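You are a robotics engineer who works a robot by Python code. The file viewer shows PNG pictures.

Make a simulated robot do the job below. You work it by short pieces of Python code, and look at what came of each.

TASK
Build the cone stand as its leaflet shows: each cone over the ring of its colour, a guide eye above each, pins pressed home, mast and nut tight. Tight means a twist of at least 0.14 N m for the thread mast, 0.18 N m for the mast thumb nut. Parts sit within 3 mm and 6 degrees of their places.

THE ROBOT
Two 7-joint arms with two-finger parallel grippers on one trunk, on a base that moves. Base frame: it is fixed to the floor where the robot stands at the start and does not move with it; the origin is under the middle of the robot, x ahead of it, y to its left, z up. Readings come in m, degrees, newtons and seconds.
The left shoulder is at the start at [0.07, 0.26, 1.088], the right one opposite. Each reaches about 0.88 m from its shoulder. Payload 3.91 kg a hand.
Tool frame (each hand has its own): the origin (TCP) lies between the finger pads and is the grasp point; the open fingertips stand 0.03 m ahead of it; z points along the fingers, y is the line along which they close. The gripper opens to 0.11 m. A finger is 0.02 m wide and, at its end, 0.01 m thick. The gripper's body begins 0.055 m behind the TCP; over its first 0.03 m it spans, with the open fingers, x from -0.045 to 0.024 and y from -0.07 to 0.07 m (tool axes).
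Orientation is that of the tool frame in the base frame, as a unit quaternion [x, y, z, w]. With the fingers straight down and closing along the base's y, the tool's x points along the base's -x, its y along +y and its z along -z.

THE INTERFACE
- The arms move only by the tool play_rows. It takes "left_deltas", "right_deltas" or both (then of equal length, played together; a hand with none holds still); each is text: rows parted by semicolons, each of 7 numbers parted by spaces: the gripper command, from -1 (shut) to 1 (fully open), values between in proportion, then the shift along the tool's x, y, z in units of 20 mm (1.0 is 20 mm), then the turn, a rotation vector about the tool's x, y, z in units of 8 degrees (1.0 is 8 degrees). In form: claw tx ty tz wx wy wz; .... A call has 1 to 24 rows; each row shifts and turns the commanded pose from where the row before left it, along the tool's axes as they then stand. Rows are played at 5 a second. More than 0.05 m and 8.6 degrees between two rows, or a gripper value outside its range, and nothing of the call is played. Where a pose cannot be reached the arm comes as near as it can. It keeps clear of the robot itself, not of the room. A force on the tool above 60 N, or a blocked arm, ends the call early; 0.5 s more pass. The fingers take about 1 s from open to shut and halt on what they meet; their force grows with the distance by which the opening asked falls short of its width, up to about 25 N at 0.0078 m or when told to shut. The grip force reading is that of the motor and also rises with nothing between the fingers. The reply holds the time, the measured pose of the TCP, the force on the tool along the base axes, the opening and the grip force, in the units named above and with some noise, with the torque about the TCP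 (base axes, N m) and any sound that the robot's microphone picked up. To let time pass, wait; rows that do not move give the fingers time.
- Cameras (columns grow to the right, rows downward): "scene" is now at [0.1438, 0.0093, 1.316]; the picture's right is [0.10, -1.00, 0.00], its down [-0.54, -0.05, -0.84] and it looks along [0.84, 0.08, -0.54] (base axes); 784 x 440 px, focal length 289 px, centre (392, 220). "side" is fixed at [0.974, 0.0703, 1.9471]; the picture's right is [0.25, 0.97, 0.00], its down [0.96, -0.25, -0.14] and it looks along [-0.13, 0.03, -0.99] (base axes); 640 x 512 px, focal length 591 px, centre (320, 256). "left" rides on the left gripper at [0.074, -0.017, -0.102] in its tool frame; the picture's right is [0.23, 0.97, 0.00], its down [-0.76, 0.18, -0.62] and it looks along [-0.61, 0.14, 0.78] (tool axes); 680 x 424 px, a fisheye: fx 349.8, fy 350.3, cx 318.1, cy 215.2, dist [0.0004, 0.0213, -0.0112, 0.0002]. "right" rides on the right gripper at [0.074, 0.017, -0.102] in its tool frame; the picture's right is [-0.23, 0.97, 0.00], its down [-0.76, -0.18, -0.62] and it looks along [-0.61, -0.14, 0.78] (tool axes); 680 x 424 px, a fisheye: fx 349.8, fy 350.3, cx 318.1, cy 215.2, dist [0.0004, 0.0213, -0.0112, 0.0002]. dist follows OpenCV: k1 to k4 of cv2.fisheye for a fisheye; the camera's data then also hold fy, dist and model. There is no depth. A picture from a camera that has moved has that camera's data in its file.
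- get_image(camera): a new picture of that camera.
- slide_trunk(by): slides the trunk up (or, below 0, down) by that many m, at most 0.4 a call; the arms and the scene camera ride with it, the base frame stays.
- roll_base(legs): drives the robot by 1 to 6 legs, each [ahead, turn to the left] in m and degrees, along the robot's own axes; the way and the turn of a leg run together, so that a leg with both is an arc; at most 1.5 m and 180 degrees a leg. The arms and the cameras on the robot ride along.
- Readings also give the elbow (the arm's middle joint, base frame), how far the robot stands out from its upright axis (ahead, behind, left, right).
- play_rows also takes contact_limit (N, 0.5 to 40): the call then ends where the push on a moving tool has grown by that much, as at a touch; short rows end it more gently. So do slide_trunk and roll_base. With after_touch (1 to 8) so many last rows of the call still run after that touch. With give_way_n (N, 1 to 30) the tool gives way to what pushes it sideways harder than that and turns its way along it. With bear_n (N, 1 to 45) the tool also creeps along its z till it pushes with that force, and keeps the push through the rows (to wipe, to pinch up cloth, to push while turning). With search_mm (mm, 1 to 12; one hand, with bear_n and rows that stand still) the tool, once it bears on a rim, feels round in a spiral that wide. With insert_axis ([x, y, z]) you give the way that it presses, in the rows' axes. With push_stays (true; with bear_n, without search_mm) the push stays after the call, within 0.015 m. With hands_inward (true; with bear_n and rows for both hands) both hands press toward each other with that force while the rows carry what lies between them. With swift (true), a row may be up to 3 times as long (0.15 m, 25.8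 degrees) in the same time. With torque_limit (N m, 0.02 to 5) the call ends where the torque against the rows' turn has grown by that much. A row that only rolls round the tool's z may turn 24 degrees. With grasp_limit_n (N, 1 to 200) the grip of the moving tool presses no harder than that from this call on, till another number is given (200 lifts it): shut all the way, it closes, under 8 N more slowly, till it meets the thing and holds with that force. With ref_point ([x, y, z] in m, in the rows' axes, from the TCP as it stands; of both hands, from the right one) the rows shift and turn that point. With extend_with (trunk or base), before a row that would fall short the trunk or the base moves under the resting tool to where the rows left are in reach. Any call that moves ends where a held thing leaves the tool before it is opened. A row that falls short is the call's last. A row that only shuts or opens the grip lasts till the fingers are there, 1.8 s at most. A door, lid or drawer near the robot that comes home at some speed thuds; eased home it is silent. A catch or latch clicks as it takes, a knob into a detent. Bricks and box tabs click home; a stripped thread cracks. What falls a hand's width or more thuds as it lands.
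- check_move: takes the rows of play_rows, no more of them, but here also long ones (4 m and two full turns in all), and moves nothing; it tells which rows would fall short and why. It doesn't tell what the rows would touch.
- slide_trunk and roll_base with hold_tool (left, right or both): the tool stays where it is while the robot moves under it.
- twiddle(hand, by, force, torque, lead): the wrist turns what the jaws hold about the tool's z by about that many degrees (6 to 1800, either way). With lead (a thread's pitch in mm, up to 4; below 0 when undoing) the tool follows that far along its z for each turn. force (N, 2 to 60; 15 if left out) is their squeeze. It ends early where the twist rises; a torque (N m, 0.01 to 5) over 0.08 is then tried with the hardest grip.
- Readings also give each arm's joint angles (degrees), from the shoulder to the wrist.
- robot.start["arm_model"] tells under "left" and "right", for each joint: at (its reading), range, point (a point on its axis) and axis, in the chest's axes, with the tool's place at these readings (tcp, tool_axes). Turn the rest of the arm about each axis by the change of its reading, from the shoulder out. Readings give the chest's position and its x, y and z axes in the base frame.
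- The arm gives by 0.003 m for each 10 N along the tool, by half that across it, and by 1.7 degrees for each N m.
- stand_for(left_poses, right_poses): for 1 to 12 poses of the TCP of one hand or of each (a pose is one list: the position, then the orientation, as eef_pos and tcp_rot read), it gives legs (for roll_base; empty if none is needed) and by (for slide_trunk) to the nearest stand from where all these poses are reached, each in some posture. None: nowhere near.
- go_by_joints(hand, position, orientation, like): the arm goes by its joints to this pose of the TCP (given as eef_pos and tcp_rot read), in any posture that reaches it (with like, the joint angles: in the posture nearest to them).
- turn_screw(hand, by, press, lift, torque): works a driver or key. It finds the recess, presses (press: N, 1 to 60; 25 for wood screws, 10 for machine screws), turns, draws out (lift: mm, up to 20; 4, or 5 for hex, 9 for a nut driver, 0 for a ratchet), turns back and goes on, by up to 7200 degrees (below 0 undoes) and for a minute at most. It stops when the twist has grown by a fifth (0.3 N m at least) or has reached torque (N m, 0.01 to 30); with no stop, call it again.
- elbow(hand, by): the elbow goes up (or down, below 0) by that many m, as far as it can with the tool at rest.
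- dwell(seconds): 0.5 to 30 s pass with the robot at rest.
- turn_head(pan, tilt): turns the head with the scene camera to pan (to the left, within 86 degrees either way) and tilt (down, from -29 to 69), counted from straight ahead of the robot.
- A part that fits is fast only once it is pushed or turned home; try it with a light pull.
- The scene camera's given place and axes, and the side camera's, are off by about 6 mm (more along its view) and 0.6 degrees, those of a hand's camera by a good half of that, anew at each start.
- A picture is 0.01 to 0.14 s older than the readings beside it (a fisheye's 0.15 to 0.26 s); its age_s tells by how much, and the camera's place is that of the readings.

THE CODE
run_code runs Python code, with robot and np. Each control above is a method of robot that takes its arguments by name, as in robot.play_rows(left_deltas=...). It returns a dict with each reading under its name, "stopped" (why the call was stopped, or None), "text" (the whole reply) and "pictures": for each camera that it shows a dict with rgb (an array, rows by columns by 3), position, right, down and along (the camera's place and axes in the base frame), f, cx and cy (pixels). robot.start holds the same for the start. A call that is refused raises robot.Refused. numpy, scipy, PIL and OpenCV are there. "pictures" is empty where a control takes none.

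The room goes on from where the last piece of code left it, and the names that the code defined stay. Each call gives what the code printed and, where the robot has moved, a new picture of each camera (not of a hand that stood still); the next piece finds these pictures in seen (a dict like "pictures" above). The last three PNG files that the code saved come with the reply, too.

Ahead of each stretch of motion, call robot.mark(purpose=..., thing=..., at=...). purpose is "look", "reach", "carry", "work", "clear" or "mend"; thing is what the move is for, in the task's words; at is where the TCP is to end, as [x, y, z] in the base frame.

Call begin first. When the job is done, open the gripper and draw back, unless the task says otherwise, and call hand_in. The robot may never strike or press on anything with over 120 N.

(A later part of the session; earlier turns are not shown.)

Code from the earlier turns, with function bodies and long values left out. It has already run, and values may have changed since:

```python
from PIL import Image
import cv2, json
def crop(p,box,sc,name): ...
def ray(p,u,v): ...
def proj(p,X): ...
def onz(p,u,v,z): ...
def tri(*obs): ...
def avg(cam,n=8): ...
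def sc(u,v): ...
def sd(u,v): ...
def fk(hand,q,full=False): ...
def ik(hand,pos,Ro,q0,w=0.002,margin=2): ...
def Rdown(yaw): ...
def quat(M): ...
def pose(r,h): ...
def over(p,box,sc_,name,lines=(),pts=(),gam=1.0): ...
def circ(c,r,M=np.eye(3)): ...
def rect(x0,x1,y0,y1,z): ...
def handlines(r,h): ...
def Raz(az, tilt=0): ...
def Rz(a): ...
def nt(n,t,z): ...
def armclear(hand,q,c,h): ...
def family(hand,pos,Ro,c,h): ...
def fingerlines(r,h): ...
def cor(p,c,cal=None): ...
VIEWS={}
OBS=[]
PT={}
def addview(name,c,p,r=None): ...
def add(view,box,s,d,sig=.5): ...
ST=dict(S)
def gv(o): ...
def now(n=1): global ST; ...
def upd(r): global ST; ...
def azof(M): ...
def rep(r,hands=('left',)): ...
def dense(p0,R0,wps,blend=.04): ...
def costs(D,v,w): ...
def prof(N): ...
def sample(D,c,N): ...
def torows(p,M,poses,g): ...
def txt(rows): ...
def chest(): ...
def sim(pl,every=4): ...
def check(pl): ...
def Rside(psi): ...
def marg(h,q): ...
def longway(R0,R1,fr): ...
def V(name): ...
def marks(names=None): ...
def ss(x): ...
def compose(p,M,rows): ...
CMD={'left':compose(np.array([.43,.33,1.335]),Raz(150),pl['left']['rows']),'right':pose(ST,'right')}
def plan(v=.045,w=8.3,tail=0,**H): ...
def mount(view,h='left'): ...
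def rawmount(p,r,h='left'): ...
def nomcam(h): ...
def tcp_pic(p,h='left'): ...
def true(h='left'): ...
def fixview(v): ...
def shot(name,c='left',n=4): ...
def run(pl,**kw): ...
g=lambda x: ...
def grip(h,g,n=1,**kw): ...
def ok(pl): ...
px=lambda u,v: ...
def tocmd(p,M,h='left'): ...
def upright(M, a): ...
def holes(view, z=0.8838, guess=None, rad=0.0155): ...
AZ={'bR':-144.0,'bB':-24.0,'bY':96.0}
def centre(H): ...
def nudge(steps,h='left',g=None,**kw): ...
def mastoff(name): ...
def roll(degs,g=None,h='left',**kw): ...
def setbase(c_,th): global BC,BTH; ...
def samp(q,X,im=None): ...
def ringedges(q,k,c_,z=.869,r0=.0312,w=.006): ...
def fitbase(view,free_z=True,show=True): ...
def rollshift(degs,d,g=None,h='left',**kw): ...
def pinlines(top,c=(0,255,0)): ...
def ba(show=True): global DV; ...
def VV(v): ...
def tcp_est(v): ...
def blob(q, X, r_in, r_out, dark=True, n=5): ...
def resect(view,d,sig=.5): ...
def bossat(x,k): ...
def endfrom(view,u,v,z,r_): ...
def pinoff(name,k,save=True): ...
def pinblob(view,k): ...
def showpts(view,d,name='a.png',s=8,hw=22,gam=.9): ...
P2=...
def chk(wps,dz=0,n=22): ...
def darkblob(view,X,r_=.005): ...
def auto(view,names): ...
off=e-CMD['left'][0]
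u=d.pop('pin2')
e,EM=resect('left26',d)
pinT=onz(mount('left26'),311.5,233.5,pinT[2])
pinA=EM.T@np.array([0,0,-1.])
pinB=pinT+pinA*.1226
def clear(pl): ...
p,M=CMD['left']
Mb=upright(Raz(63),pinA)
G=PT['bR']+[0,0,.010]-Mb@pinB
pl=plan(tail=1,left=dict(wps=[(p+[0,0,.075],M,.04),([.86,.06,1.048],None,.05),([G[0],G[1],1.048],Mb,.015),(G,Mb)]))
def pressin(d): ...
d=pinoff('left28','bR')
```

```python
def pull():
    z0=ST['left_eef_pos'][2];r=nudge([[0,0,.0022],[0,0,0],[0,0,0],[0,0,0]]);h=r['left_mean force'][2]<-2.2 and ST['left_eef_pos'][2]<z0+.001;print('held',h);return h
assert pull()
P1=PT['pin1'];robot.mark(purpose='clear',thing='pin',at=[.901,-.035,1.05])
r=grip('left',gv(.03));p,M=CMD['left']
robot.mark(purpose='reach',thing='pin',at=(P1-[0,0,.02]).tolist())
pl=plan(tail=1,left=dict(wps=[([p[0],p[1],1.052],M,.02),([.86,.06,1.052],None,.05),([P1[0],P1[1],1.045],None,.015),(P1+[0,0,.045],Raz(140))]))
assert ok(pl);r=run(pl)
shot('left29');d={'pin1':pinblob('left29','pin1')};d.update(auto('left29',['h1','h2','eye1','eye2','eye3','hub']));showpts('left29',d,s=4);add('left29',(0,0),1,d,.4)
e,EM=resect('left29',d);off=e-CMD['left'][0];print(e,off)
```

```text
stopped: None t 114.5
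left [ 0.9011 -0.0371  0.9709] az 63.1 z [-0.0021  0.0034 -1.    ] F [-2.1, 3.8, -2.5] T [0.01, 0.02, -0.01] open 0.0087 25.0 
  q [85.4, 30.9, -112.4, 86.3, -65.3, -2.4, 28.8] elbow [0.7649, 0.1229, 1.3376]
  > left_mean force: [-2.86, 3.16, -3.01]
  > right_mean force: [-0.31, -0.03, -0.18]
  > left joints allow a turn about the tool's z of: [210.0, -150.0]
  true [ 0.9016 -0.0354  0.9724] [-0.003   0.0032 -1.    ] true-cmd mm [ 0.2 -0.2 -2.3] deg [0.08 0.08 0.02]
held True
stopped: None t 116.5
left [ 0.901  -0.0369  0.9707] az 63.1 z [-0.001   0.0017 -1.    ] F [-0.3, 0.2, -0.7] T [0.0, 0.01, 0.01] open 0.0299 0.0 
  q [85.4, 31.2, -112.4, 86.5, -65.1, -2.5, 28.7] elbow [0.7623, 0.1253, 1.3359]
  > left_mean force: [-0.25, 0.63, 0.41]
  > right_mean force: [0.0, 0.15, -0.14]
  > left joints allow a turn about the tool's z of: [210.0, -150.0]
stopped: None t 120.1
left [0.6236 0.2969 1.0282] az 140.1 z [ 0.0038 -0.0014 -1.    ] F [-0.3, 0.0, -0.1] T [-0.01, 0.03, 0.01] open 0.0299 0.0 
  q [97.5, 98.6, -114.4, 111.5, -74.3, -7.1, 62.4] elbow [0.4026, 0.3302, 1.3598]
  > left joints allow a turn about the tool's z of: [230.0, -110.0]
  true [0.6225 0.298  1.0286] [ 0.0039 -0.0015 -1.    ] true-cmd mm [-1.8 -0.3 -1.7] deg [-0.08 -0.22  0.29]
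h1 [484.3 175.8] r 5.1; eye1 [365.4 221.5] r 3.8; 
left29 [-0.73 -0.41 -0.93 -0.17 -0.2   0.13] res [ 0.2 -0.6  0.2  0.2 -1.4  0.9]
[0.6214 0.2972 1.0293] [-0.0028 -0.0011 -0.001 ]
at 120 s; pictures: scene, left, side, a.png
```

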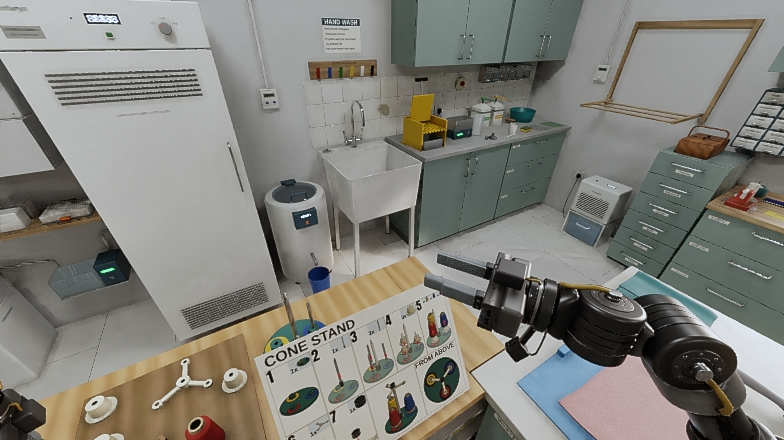

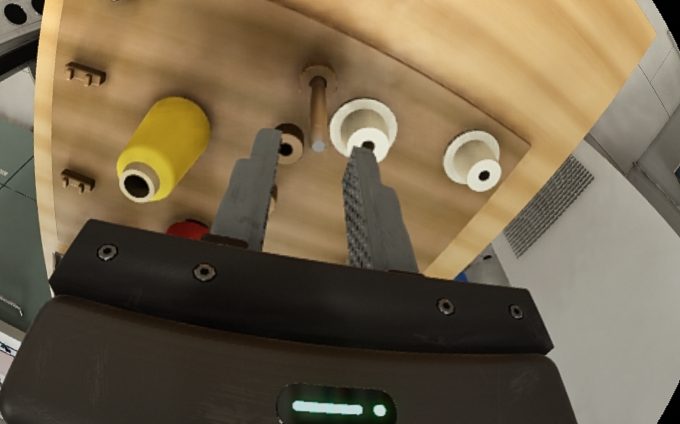

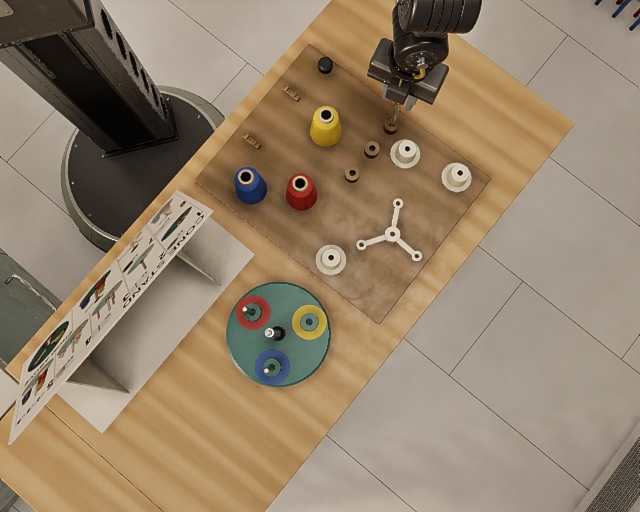

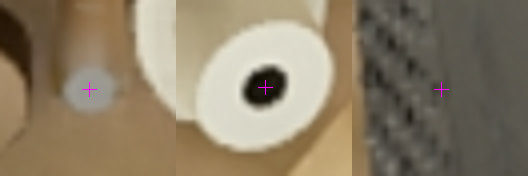

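```python
d.pop('eye1');OBS[:]=[o for o in OBS if not(o[0]=='left29' and o[1]=='eye1')]
e,EM=resect('left29',d);off=e-CMD['left'][0];off[2]=-.0025
r=run(plan(v=.022,tail=1,left=dict(wps=[(P1-[0,0,.020]-off,Raz(140))])))
shot('left30');u=pinblob('left30','pin1');pinT=onz(mount('left30'),*u,-.020);print(u,pinT)
assert abs(pinT[1])<.002 and abs(pinT[0])<.004
r=grip('left',-1);assert .008<ST['left_opening']<.011
shot('left31');lp_,LM=true();zt=(lp_[2]+ST['left_eef_pos'][2])/2-P1[2];pinT=onz(mount('left31'),u[0],u[1]+2,zt);pinT[1]=.0003
pinA=LM.T@np.array([0,0,-1.]);pinA[1]=0;pinB=pinT+pinA*.1226;print(pinT,pinB)
p,M=CMD['left'];Mb=upright(Raz(126),pinA);G=PT['bY']+[0,0,.010]-Mb@pinB
robot.mark(purpose='carry',thing='pin',at=(G-[0,0,.028]).tolist())
pl=plan(tail=1,left=dict(wps=[(p+[0,0,.075],M,.035),([G[0],G[1],1.048],Mb,.015),(G,Mb)]))
assert clear(pl)>.095 and ok(pl);r=run(pl)
d=pinoff('left32','bY')
```

```text
left29 [-0.99 -0.33 -0.27 -0.07 -0.06  0.11] res [-0.1 -0.4 -0.   0.7]
stopped: None t 121.6
left [0.6267 0.2973 0.9634] az 140.1 z [ 0.0012 -0.0026 -1.    ] F [0.1, -0.8, 1.2] T [0.01, -0.01, -0.01] open 0.0299 0.1 
  q [89.8, 93.0, -123.6, 105.8, -57.1, -8.6, 60.4] elbow [0.4305, 0.3331, 1.3621]
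  > left joints allow a turn about the tool's z of: [230.0, -110.0]
  true [0.6259 0.2979 0.9649] [ 0.0029 -0.0038 -1.    ] true-cmd mm [-0.8 -1.5 -2.9] deg [-0.22 -0.16  0.2 ]
[309.0162 226.935 ] [ 0.0024 -0.0013 -0.02  ]
stopped: None t 122.1
left [0.6261 0.2978 0.9655] az 140.1 z [ 0.0012 -0.0026 -1.    ] F [-0.6, 0.7, 0.4] T [0.02, 0.0, 0.0] open 0.009 24.5 
  q [89.9, 93.1, -123.4, 105.8, -57.3, -8.6, 60.4] elbow [0.4305, 0.3331, 1.3621]
  > left_mean force: [-0.38, 0.32, -0.15]
  > right_mean force: [0.2, 0.05, -0.3]
  > left joints allow a turn about the tool's z of: [230.0, -110.0]
[ 0.0007  0.0003 -0.0191] [0.0012 0.0003 0.1035]
arm axis to leaflet 0.19 q end [  86.   37. -109.   72.  -69.    4.   72.]
stopped: None t 125.6
left [0.9465 0.0597 0.9976] az 126.2 z [ 0.0071 -0.0036 -1.    ] F [0.6, 0.3, -0.9] T [0.03, 0.01, 0.02] open 0.0089 24.8 
  q [88.3, 36.3, -113.8, 73.0, -65.4, 5.7, 74.6] elbow [0.7453, 0.1519, 1.3544]
  > left joints allow a turn about the tool's z of: [260.0, -100.0]
  true [0.9461 0.0598 0.9995] [ 0.008  -0.0053 -1.    ] true-cmd mm [ 2.2  0.7 -0.5] deg [-0.15 -0.34  0.19]
left32 centre [0.9502 0.0001] th 0.20 z 0.8732 r 0.0314 {'bR': 33, 'bB': 0, 'bY': 60} rms 0.18
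off mm [-2.7 -0.6 -7.3]
at 126 s; pictures: scene, right, left, side, a.png
```

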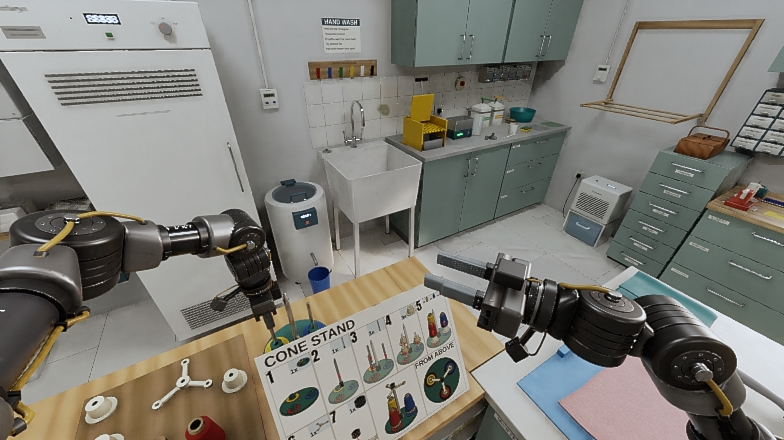

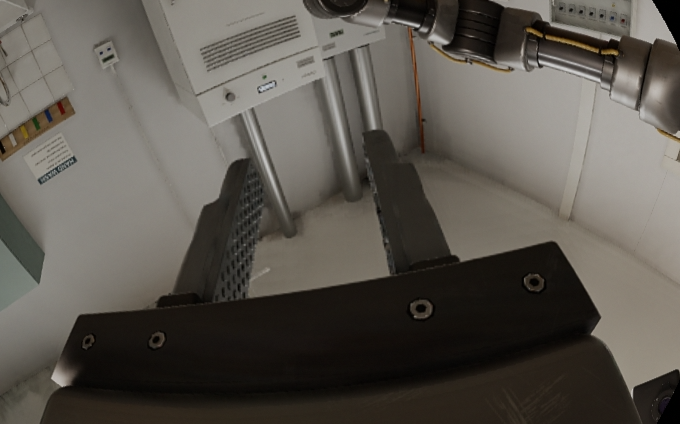

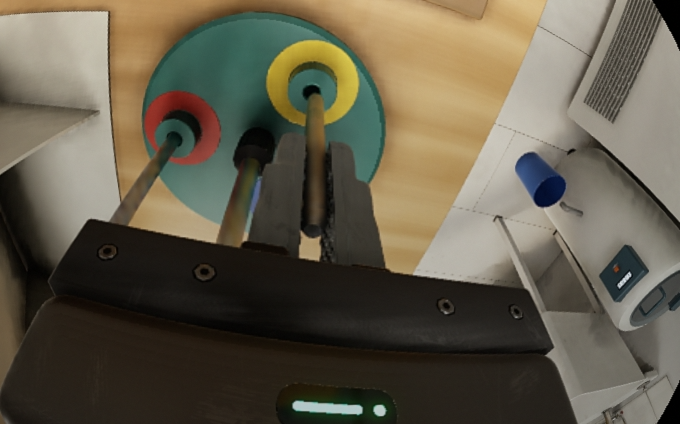

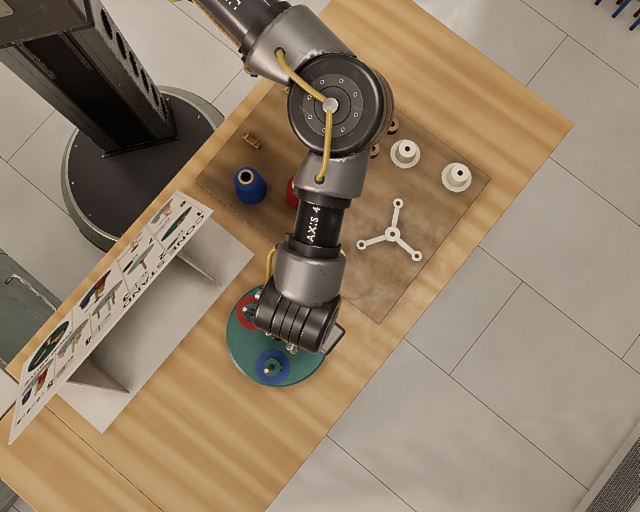

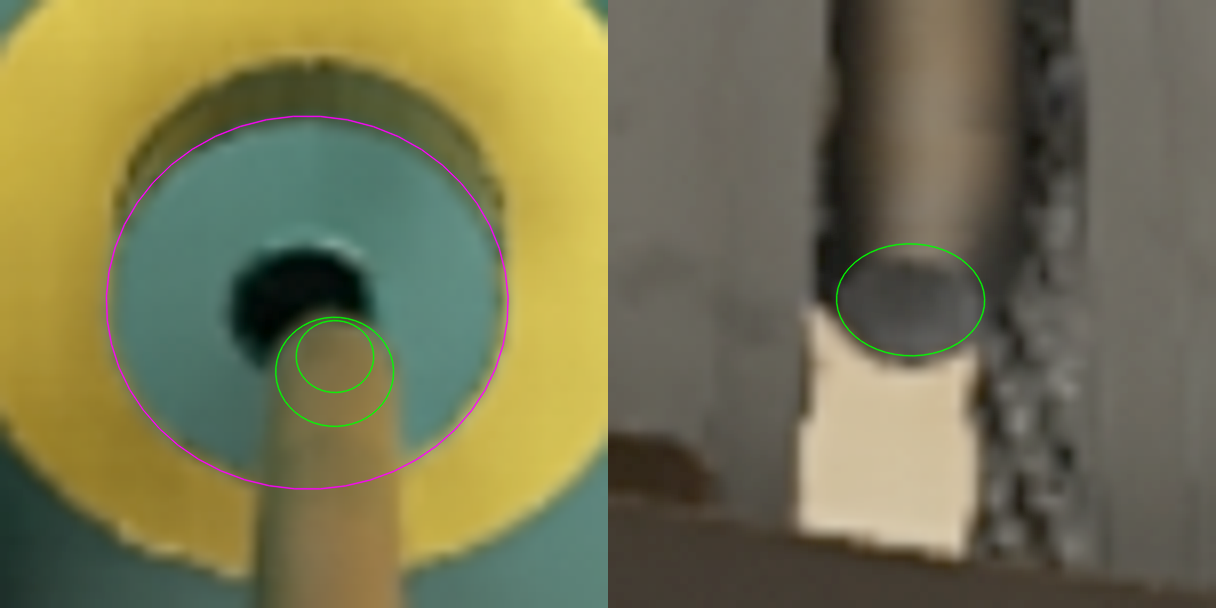

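```python
pinB=pinB+[.001,0,-.0007];pinT=pinT+[0,0,-.0007];d=d-true()[1]@[.001,0,-.0007]
r=pressin(d*[.9,.9,1]);snap='snap' in r['text'];d=pinoff('left33','bY')
assert snap and pull()
# size up the holders from earlier pictures
q=VV('left18');X=PT['h3']
L=[(circ(X,.018),(255,0,0)),(circ(X-[0,0,.033],.0225),(0,160,0)),(circ(X-[0,0,.033],.0285),(0,0,255)),(circ(X-[0,0,.037],.0285),(255,0,255))]
a=over(q,(475,0,555,75),7,None,L)
q=VV('left29');X=PT['h1']
L=[(circ(X,.018),(255,0,0)),(circ(X-[0,0,.033],.0225),(0,160,0)),(circ(X-[0,0,.033],.0285),(0,0,255)),(circ(X-[0,0,.037],.0285),(255,0,255))]
b=over(q,(432,123,512,198),7,None,L);Image.fromarray(np.hstack([a,b])).save('b.png')
```

```text
stopped: stopped in row 13 (left hand): the force on the tool changed by as much as was asked; the commanded pose now lies on the row's line, as far along as the tool got t 128.8
left [0.9454 0.0577 0.9716] az 126.3 z [ 0.0045 -0.     -1.    ] F [1.6, 3.0, -0.8] T [0.12, 0.09, -0.02] open 0.0089 25.2 
  q [85.3, 35.2, -113.6, 70.7, -63.6, 4.6, 73.8] elbow [0.7495, 0.1497, 1.3362]
  > left joints allow a turn about the tool's z of: [260.0, -110.0]
  > heard: snap
  > stopped in row 13 (left hand): the force on the tool changed by as much as was asked; the commanded pose now lies on the row's line, as far along as the tool got
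  true [0.944  0.059  0.9715] [ 0.0045  0.0003 -1.    ] true-cmd mm [2.  1.2 7.5] deg [ 0.17 -0.15  0.29]
left33 centre [0.9505 0.0005] th 0.24 z 0.8713 r 0.0314 {'bR': 25, 'bB': 0, 'bY': 52} rms 0.14
off mm [ 0.5 -0.8 18.1]
stopped: None t 129.7
left [0.9454 0.0577 0.9716] az 126.3 z [ 0.0045 -0.     -1.    ] F [2.8, 4.0, -2.5] T [0.11, 0.01, -0.02] open 0.0089 25.1 
  q [85.3, 35.3, -113.6, 71.1, -63.6, 4.4, 74.0] elbow [0.7506, 0.1483, 1.3386]
  > left_mean force: [2.29, 4.29, -2.52]
  > right_mean force: [0.19, 0.5, 0.06]
  > left joints allow a turn about the tool's z of: [260.0, -110.0]
  true [0.9441 0.0589 0.9715] [ 0.0041  0.0006 -1.    ] true-cmd mm [ 0.1 -0.1 -2.2] deg [ 0.02  0.02 -0.  ]
held True
at 130 s; pictures: scene, right, left, side, a.png, b.png
```

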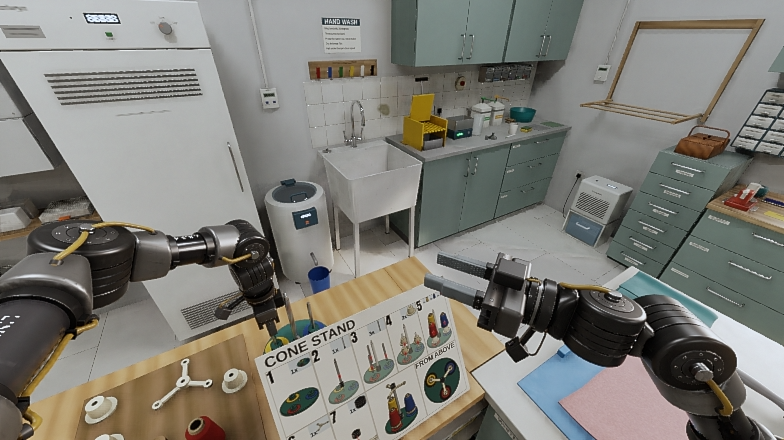

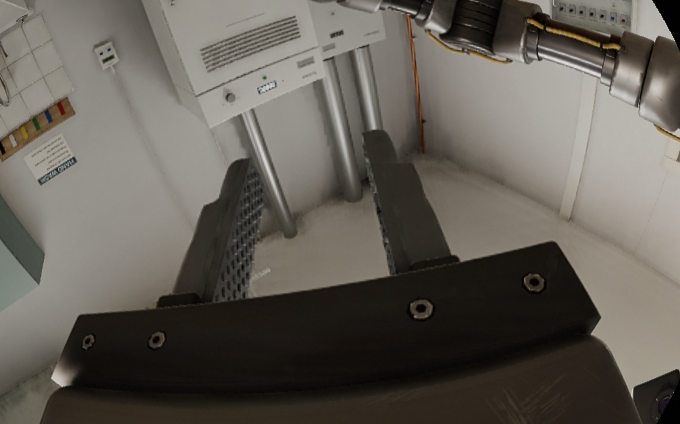

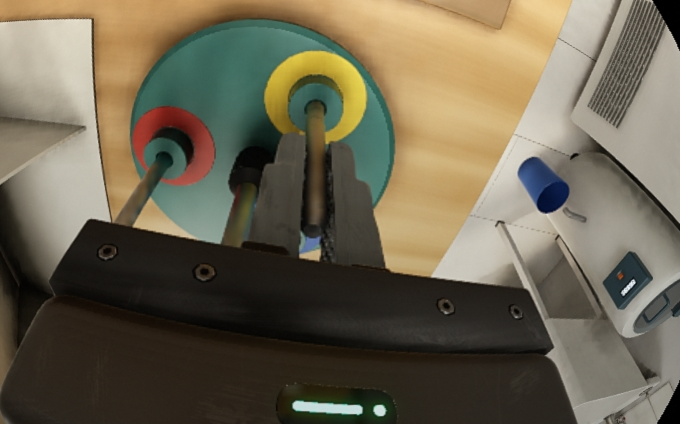

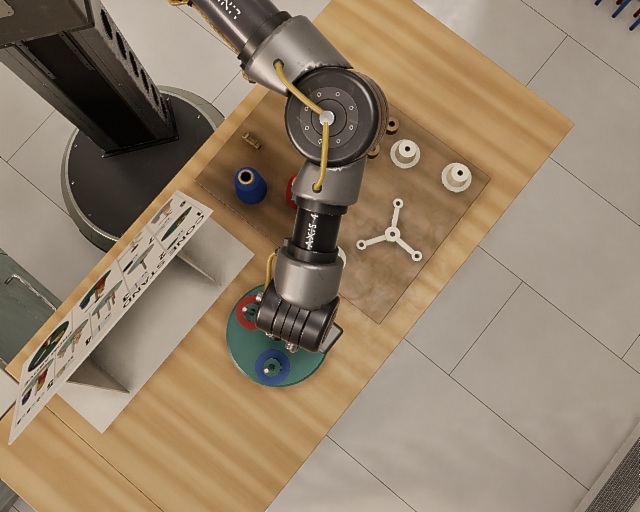

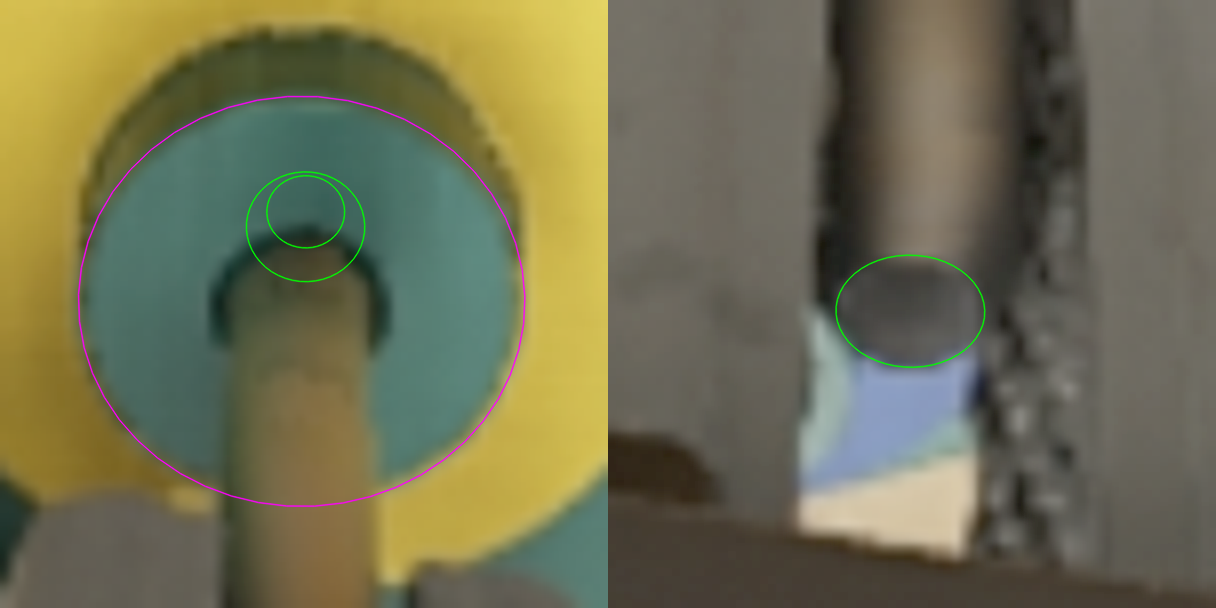

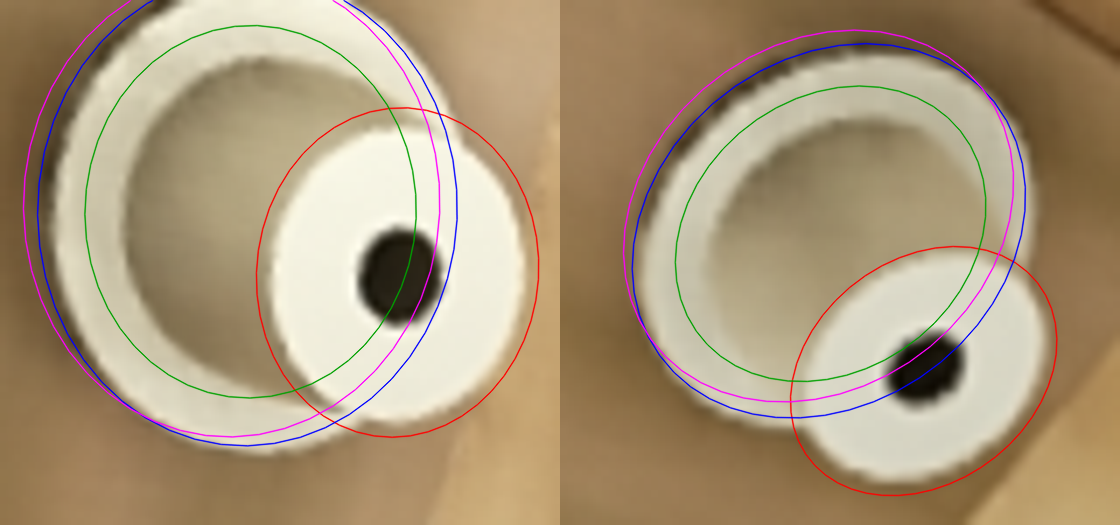

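```python
robot.mark(purpose='clear',thing='pin',at=[.944,.06,1.04])
r=grip('left',gv(.03));p,M=CMD['left'];X=PT['h3'];HD=.019
robot.mark(purpose='reach',thing='cone holder',at=(X+[0,0,HD]).tolist())
pl=plan(tail=1,v=.035,left=dict(wps=[([p[0],p[1],1.045],M,.018),([X[0],X[1],1.0],None,.04),(X+[0,0,.05],Raz(130))],g=gv(.052),gat=.4))
assert ok(pl);r=run(pl)
shot('left34');d=auto('left34',['h3']);showpts('left34',d,s=6,hw=35);add('left34',(0,0),1,d,.4)
e,EM=resect('left34',d);off=e-CMD['left'][0];print(e,off)
```

```text
stopped: None t 131.2
left [0.944  0.059  0.9722] az 126.3 z [ 0.0027  0.0009 -1.    ] F [-0.3, 0.1, 0.2] T [-0.01, 0.0, 0.0] open 0.0297 0.1 
  q [85.3, 35.4, -113.5, 71.1, -63.7, 4.4, 73.9] elbow [0.7506, 0.1483, 1.3386]
  > left_mean force: [0.7, 1.08, -0.27]
  > right_mean force: [-0.29, 0.34, -0.01]
  > left joints allow a turn about the tool's z of: [260.0, -110.0]
stopped: None t 133.4
left [0.8407 0.1246 0.9474] az 129.7 z [ 0.001  -0.0027 -1.    ] F [0.1, 0.7, 0.0] T [-0.01, -0.02, -0.01] open 0.0523 0.0 
  q [81.8, 53.1, -112.8, 91.2, -60.5, -5.4, 77.5] elbow [0.6718, 0.239, 1.3318]
  > left joints allow a turn about the tool's z of: [260.0, -100.0]
  true [0.84   0.1235 0.9482] [ 0.0012 -0.0045 -1.    ] true-cmd mm [-2.5 -2.3 -1.7] deg [-0.26 -0.07 -0.22]
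h3 [319.7 138.9] r 5.4; 
left34 [ 0.58  0.27  0.06 -0.01  0.03  0.01] res [0.1 0. ]
[0.8406 0.1238 0.9483] [-0.0019 -0.0019 -0.0015]
at 133 s; pictures: scene, right, left, side, a.png
```

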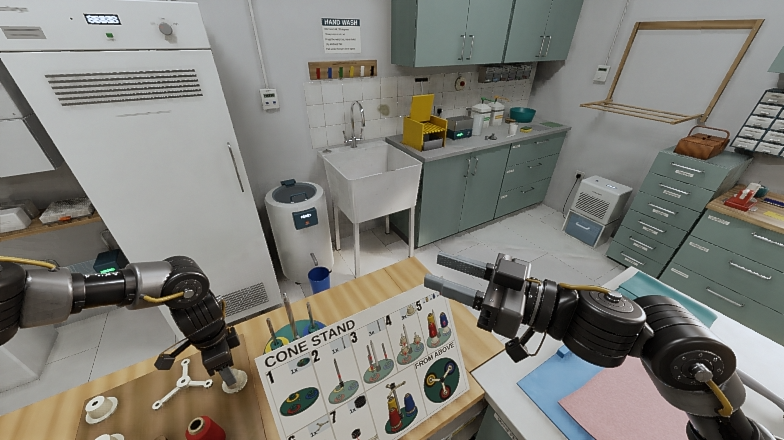

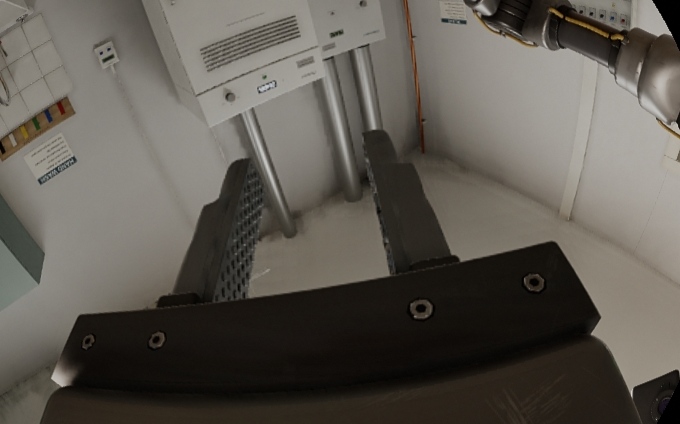

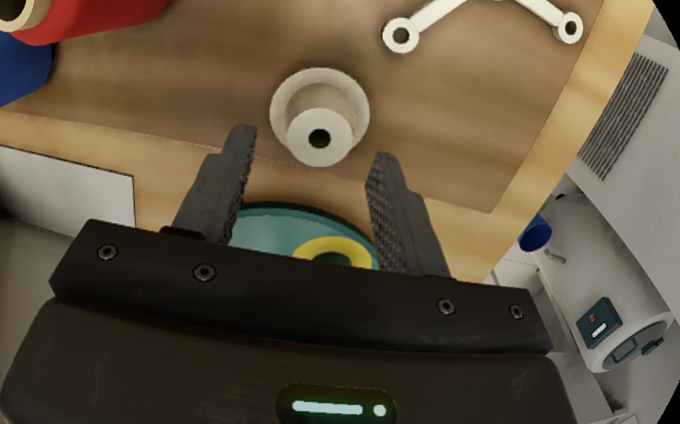

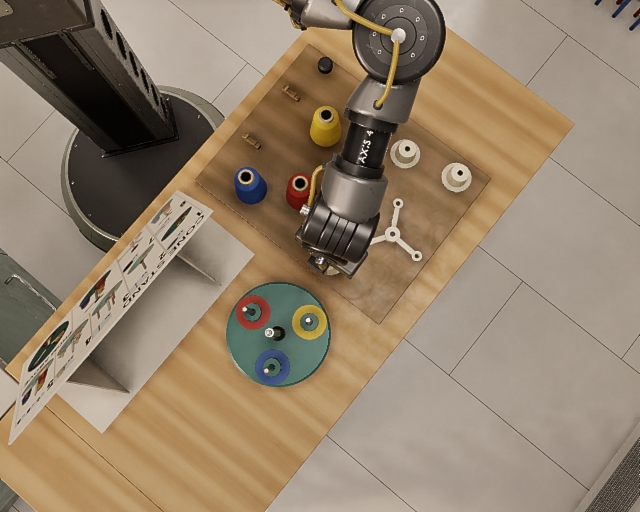

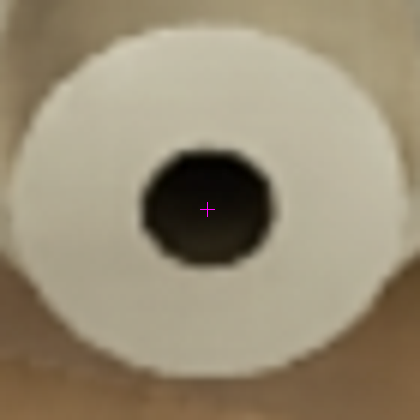

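```python
d=auto('left34',['h3','eye2','eye3']);add('left34',(0,0),1,d,.4);e,EM=resect('left34',d);off=e-CMD['left'][0];print(off)
r=run(plan(v=.015,left=dict(wps=[(X+[0,0,HD]-off,Raz(130))])))
r=grip('left',-1,2)
shot('left35');d=auto('left35',['h3','eye2','eye3','hub']);u=d.pop('h3');e,EM=resect('left35',d)
hT=EM.T@(X-e);print(hT);hT=onz(mount('left35'),*u,hT[2]);hA=EM.T@np.array([0,0,-1.]);print(hT,hA)
def hlines(view):
    lp_,LM=pose(VIEWS[view][2],'left');return [(circ(lp_+LM@hT,.016,LM),(255,0,0)),(circ(lp_+LM@(hT+hA*.029),.0198,LM),(0,160,0)),(circ(lp_+LM@(hT+hA*.030),.028,LM),(0,0,255))]
over(V('left35'),(230,70,400,210),6,'a.png',hlines('left35'))
```

```text
h3 [319.7 138.9] r 5.4; eye2 [401.2  35.8] r 4.4; eye3 [570.9  28.1] r 4.3; 
left34 [ 0.49  0.21  0.35 -0.02  0.07 -0.1 ] res [ 0.1 -0.  -0.   0.6  0.  -0.6]
[-0.0018 -0.002  -0.0018]
stopped: None t 134.9
left [0.8437 0.1246 0.9191] az 129.7 z [ 0.001  -0.0027 -1.    ] F [-0.3, 0.2, 0.4] T [0.01, 0.0, -0.04] open 0.0523 0.2 
  q [78.1, 51.3, -113.0, 86.9, -57.3, -5.6, 75.4] elbow [0.6803, 0.2291, 1.3137]
  > left joints allow a turn about the tool's z of: [260.0, -100.0]
  true [0.8437 0.1251 0.9198] [ 0.0017 -0.0039 -1.    ] true-cmd mm [-0.7 -2.7 -0.9] deg [-0.22 -0.1  -0.18]
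stopped: None t 135.9
left [0.8432 0.1248 0.9186] az 129.7 z [ 0.001  -0.0027 -1.    ] F [0.2, -0.3, -0.4] T [-0.01, 0.0, 0.01] open 0.035 25.2 
  q [78.1, 51.3, -112.9, 87.0, -57.2, -5.7, 75.3] elbow [0.6776, 0.2314, 1.3115]
  > left_mean force: [-0.4, -0.12, 0.02]
  > right_mean force: [-0.16, -0.07, -0.07]
  > left joints allow a turn about the tool's z of: [260.0, -100.0]
h3 [313.9 168.9] r 5.4; eye2 [410.5  46.1] r 4.6; eye3 [600.5  39.2] r 4.4; 
left35 [-0.51 -0.65  0.19  0.01  0.03 -0.18] res [ 0.1  0.5 -0.1 -0.7]
[0.0006 0.0004 0.0189]
[0.0007 0.0002 0.0189] [0.0042 0.003  1.    ]
at 136 s; pictures: scene, left, side, a.png
```

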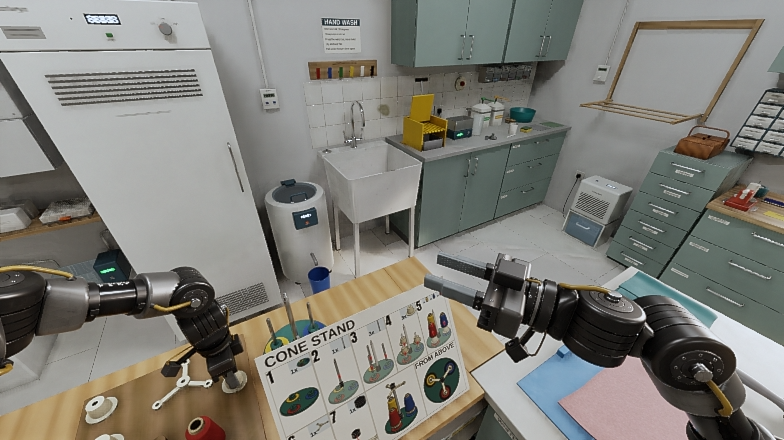

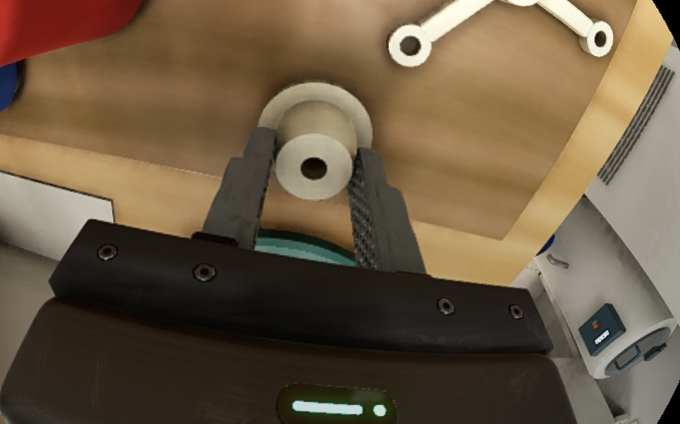

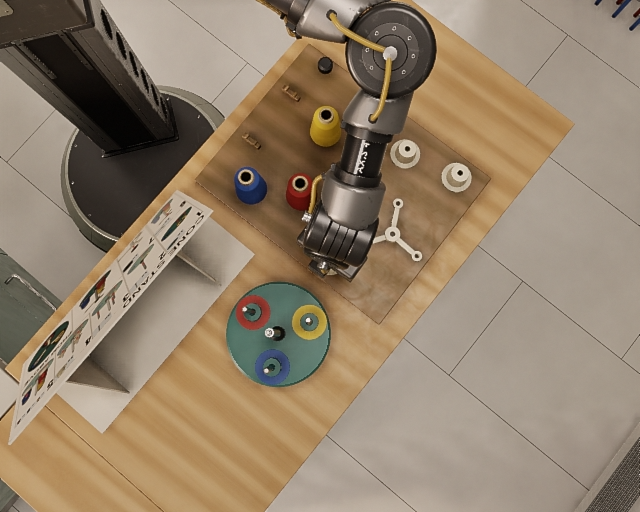

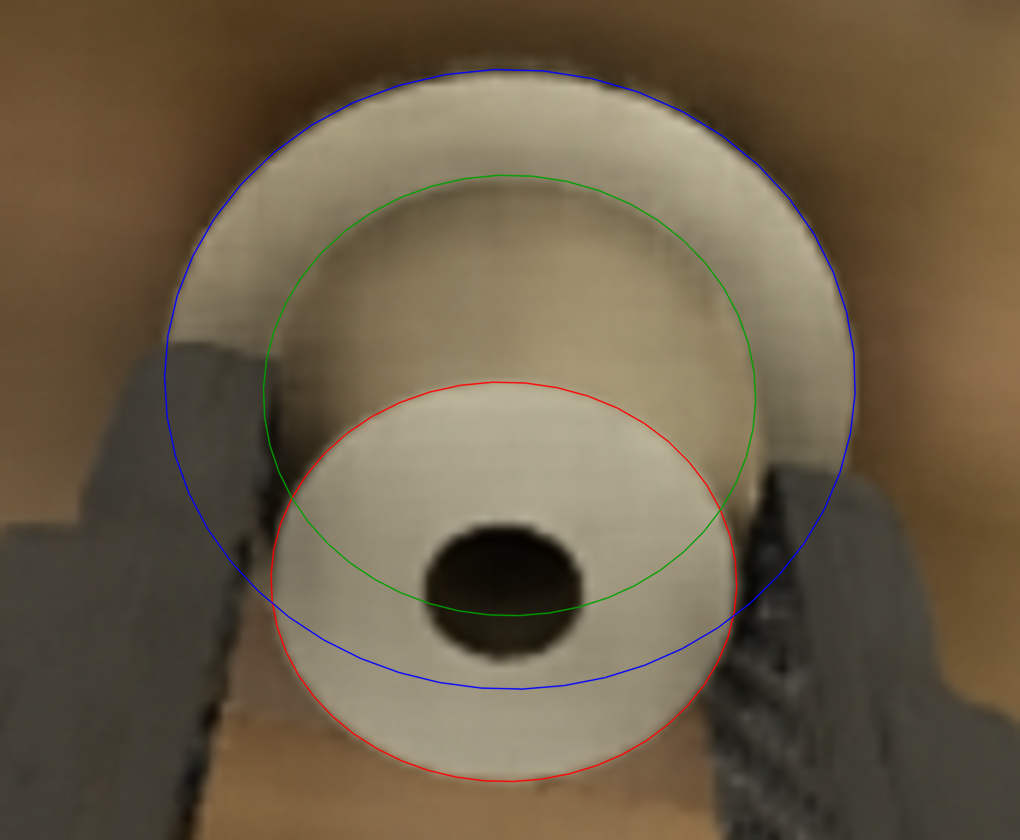

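```python
ZP=.991
def holdoff(name,k):
    global hT
    shot(name);x=fitbase(name);lp_,LM=true();B=bossat(x,k);B[2]=x[3]+(ZP-.872)
    u=darkblob(name,lp_+LM@hT)[0];n_=onz(mount(name),*u,hT[2]);print('holder shift in hand mm',((n_-hT)*1000).round(1))
    w=lp_+LM@(hT+hA*.037);print('off mm',((B-w)*1000).round(1))
    L=hlines(name)+[(circ(np.r_[bossat(x,kk)[:2],x[3]],.0314),(255,255,255)) for kk in AZ]+[(circ(np.r_[bossat(x,kk)[:2],B[2]],.003),(255,0,255)) for kk in AZ]
    over(V(name),(100,0,600,270),2.6,'a.png',L);return B-w
p,M=CMD['left'];Mb=upright(Raz(126),hA);G=np.r_[PT['bY'][:2],ZP+.009]-Mb@(hT+hA*.037)
robot.mark(purpose='carry',thing='cone holder',at=[G[0],G[1],.944])
pl=plan(tail=1,v=.04,left=dict(wps=[(p+[0,0,.03],M,.02),([.885,.10,1.075],None,.035),([G[0],G[1],1.072],Mb,.015),(G,Mb)]))
assert ok(pl);r=run(pl)
d=holdoff('left36','bY')
shot('scene36','scene');over(V('scene36'),(235,255,335,345),9,'b.png',gam=.9)
```

```text
stopped: None t 138.1
left [0.9435 0.0554 1.0548] az 125.7 z [-0.0019 -0.008  -1.    ] F [0.8, 0.7, 0.2] T [0.03, -0.02, -0.02] open 0.035 24.4 
  q [96.1, 37.3, -115.6, 78.3, -69.1, 9.6, 77.3] elbow [0.7468, 0.1614, 1.3957]
  > left joints allow a turn about the tool's z of: [260.0, -100.0]
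  true [0.9447 0.0574 1.0546] [-0.0016 -0.0095 -1.    ] true-cmd mm [ 0.8 -2.  -1.4] deg [-0.25  0.09 -0.29]
left36 centre [0.9522 0.0006] th 0.25 z 0.8690 r 0.0314 {'bR': 51, 'bB': 0, 'bY': 47} rms 0.19
holder shift in hand mm [-0. -0.  0.]
off mm [  1.3   2.5 -10.6]
at 138 s; pictures: scene, left, side, a.png, b.png
```

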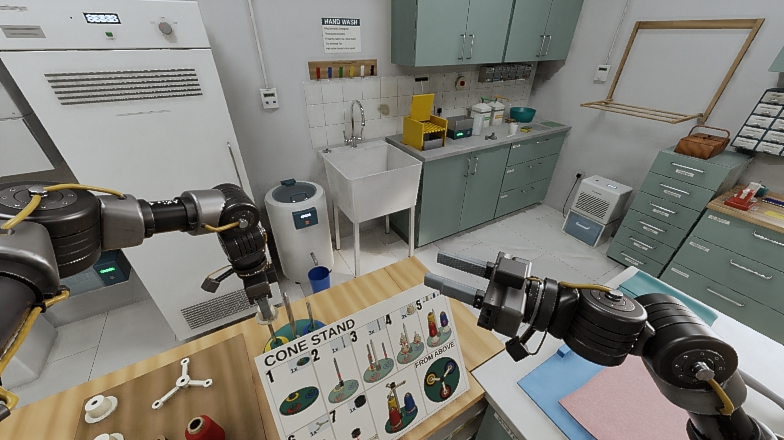

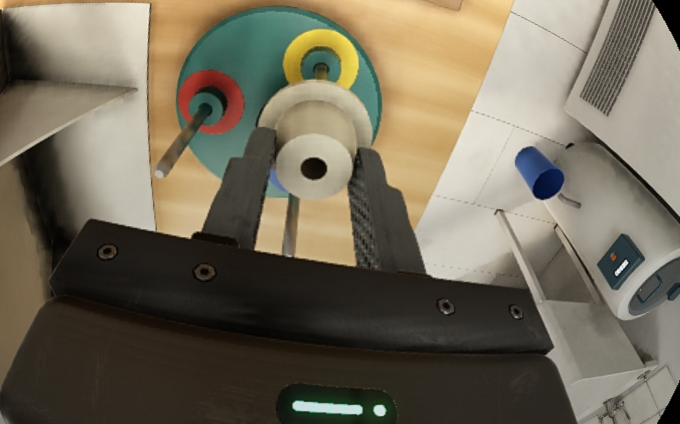

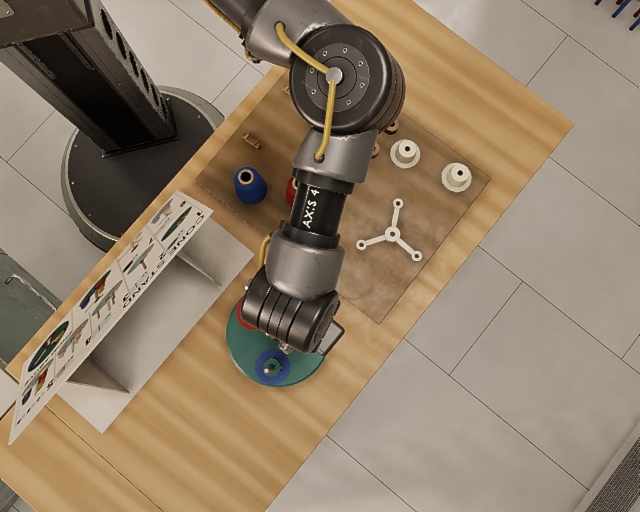

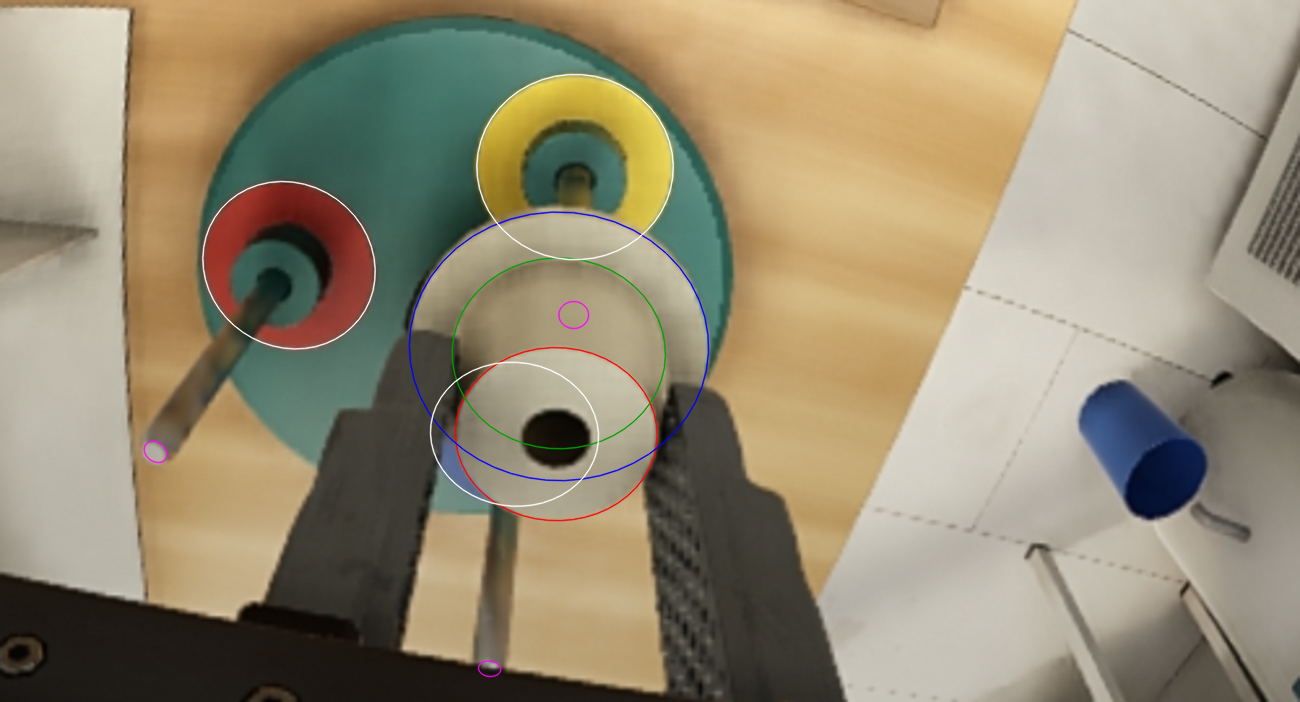

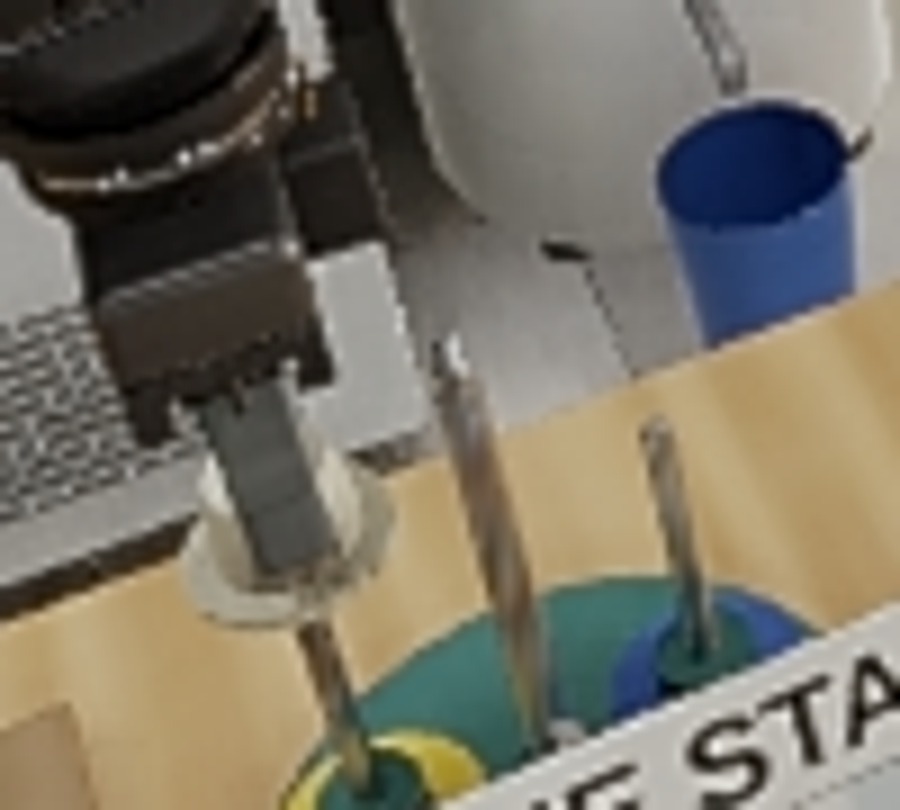

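```python
def slideon(d,depth,lim=6):
    tot=-d[2]+depth+.003-.004;n=int(np.ceil((tot-.006)/.0065))
    return nudge([[d[0]*.7,d[1]*.7,-.002],[d[0]*.3,d[1]*.3,-.002]]+[[0,0,-(tot-.006)/n]]*n+[[0,0,-.002]]*3,contact_limit=lim)
r=slideon(d*[.9,.9,1],ZP-.8875)
d=holdoff('left37','bY')
```

```text
stopped: stopped in row 22 (left hand): the force on the tool changed by as much as was asked; the commanded pose now lies on the row's line, as far along as the tool got t 144.1
left [0.9446 0.0587 0.9403] az 125.7 z [-0.0019 -0.008  -1.    ] F [0.6, 0.2, 0.4] T [0.04, -0.01, -0.04] open 0.035 24.9 
  q [82.6, 33.6, -115.8, 66.9, -59.7, 6.0, 72.0] elbow [0.7537, 0.1374, 1.3229]
  > left joints allow a turn about the tool's z of: [260.0, -110.0]
  > stopped in row 22 (left hand): the force on the tool changed by as much as was asked; the commanded pose now lies on the row's line, as far along as the tool got
  true [0.9437 0.0585 0.9409] [-0.0011 -0.01   -0.9999] true-cmd mm [-1.3 -3.2  2.1] deg [-0.28  0.07 -0.31]
left37 centre [ 0.9504 -0.0002] th 0.43 z 0.8720 r 0.0313 {'bR': 23, 'bB': 3, 'bY': 24} rms 0.13
Traceback (most recent call last):
  File "code57", line 6, in <module>
    d=holdoff('left37','bY')
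  File "code56", line 6, in holdoff
    u=darkblob(name,lp_+LM@hT)[0];n_=onz(mount(name),*u,hT[2]);print('holder shift in hand mm',((n_-hT)*1000).round(1))
      ~~~~~~~~~~~~~~~~~~~~~~~~^^^
TypeError: 'NoneType' object is not subscriptable
at 144 s; pictures: scene, left, side
```

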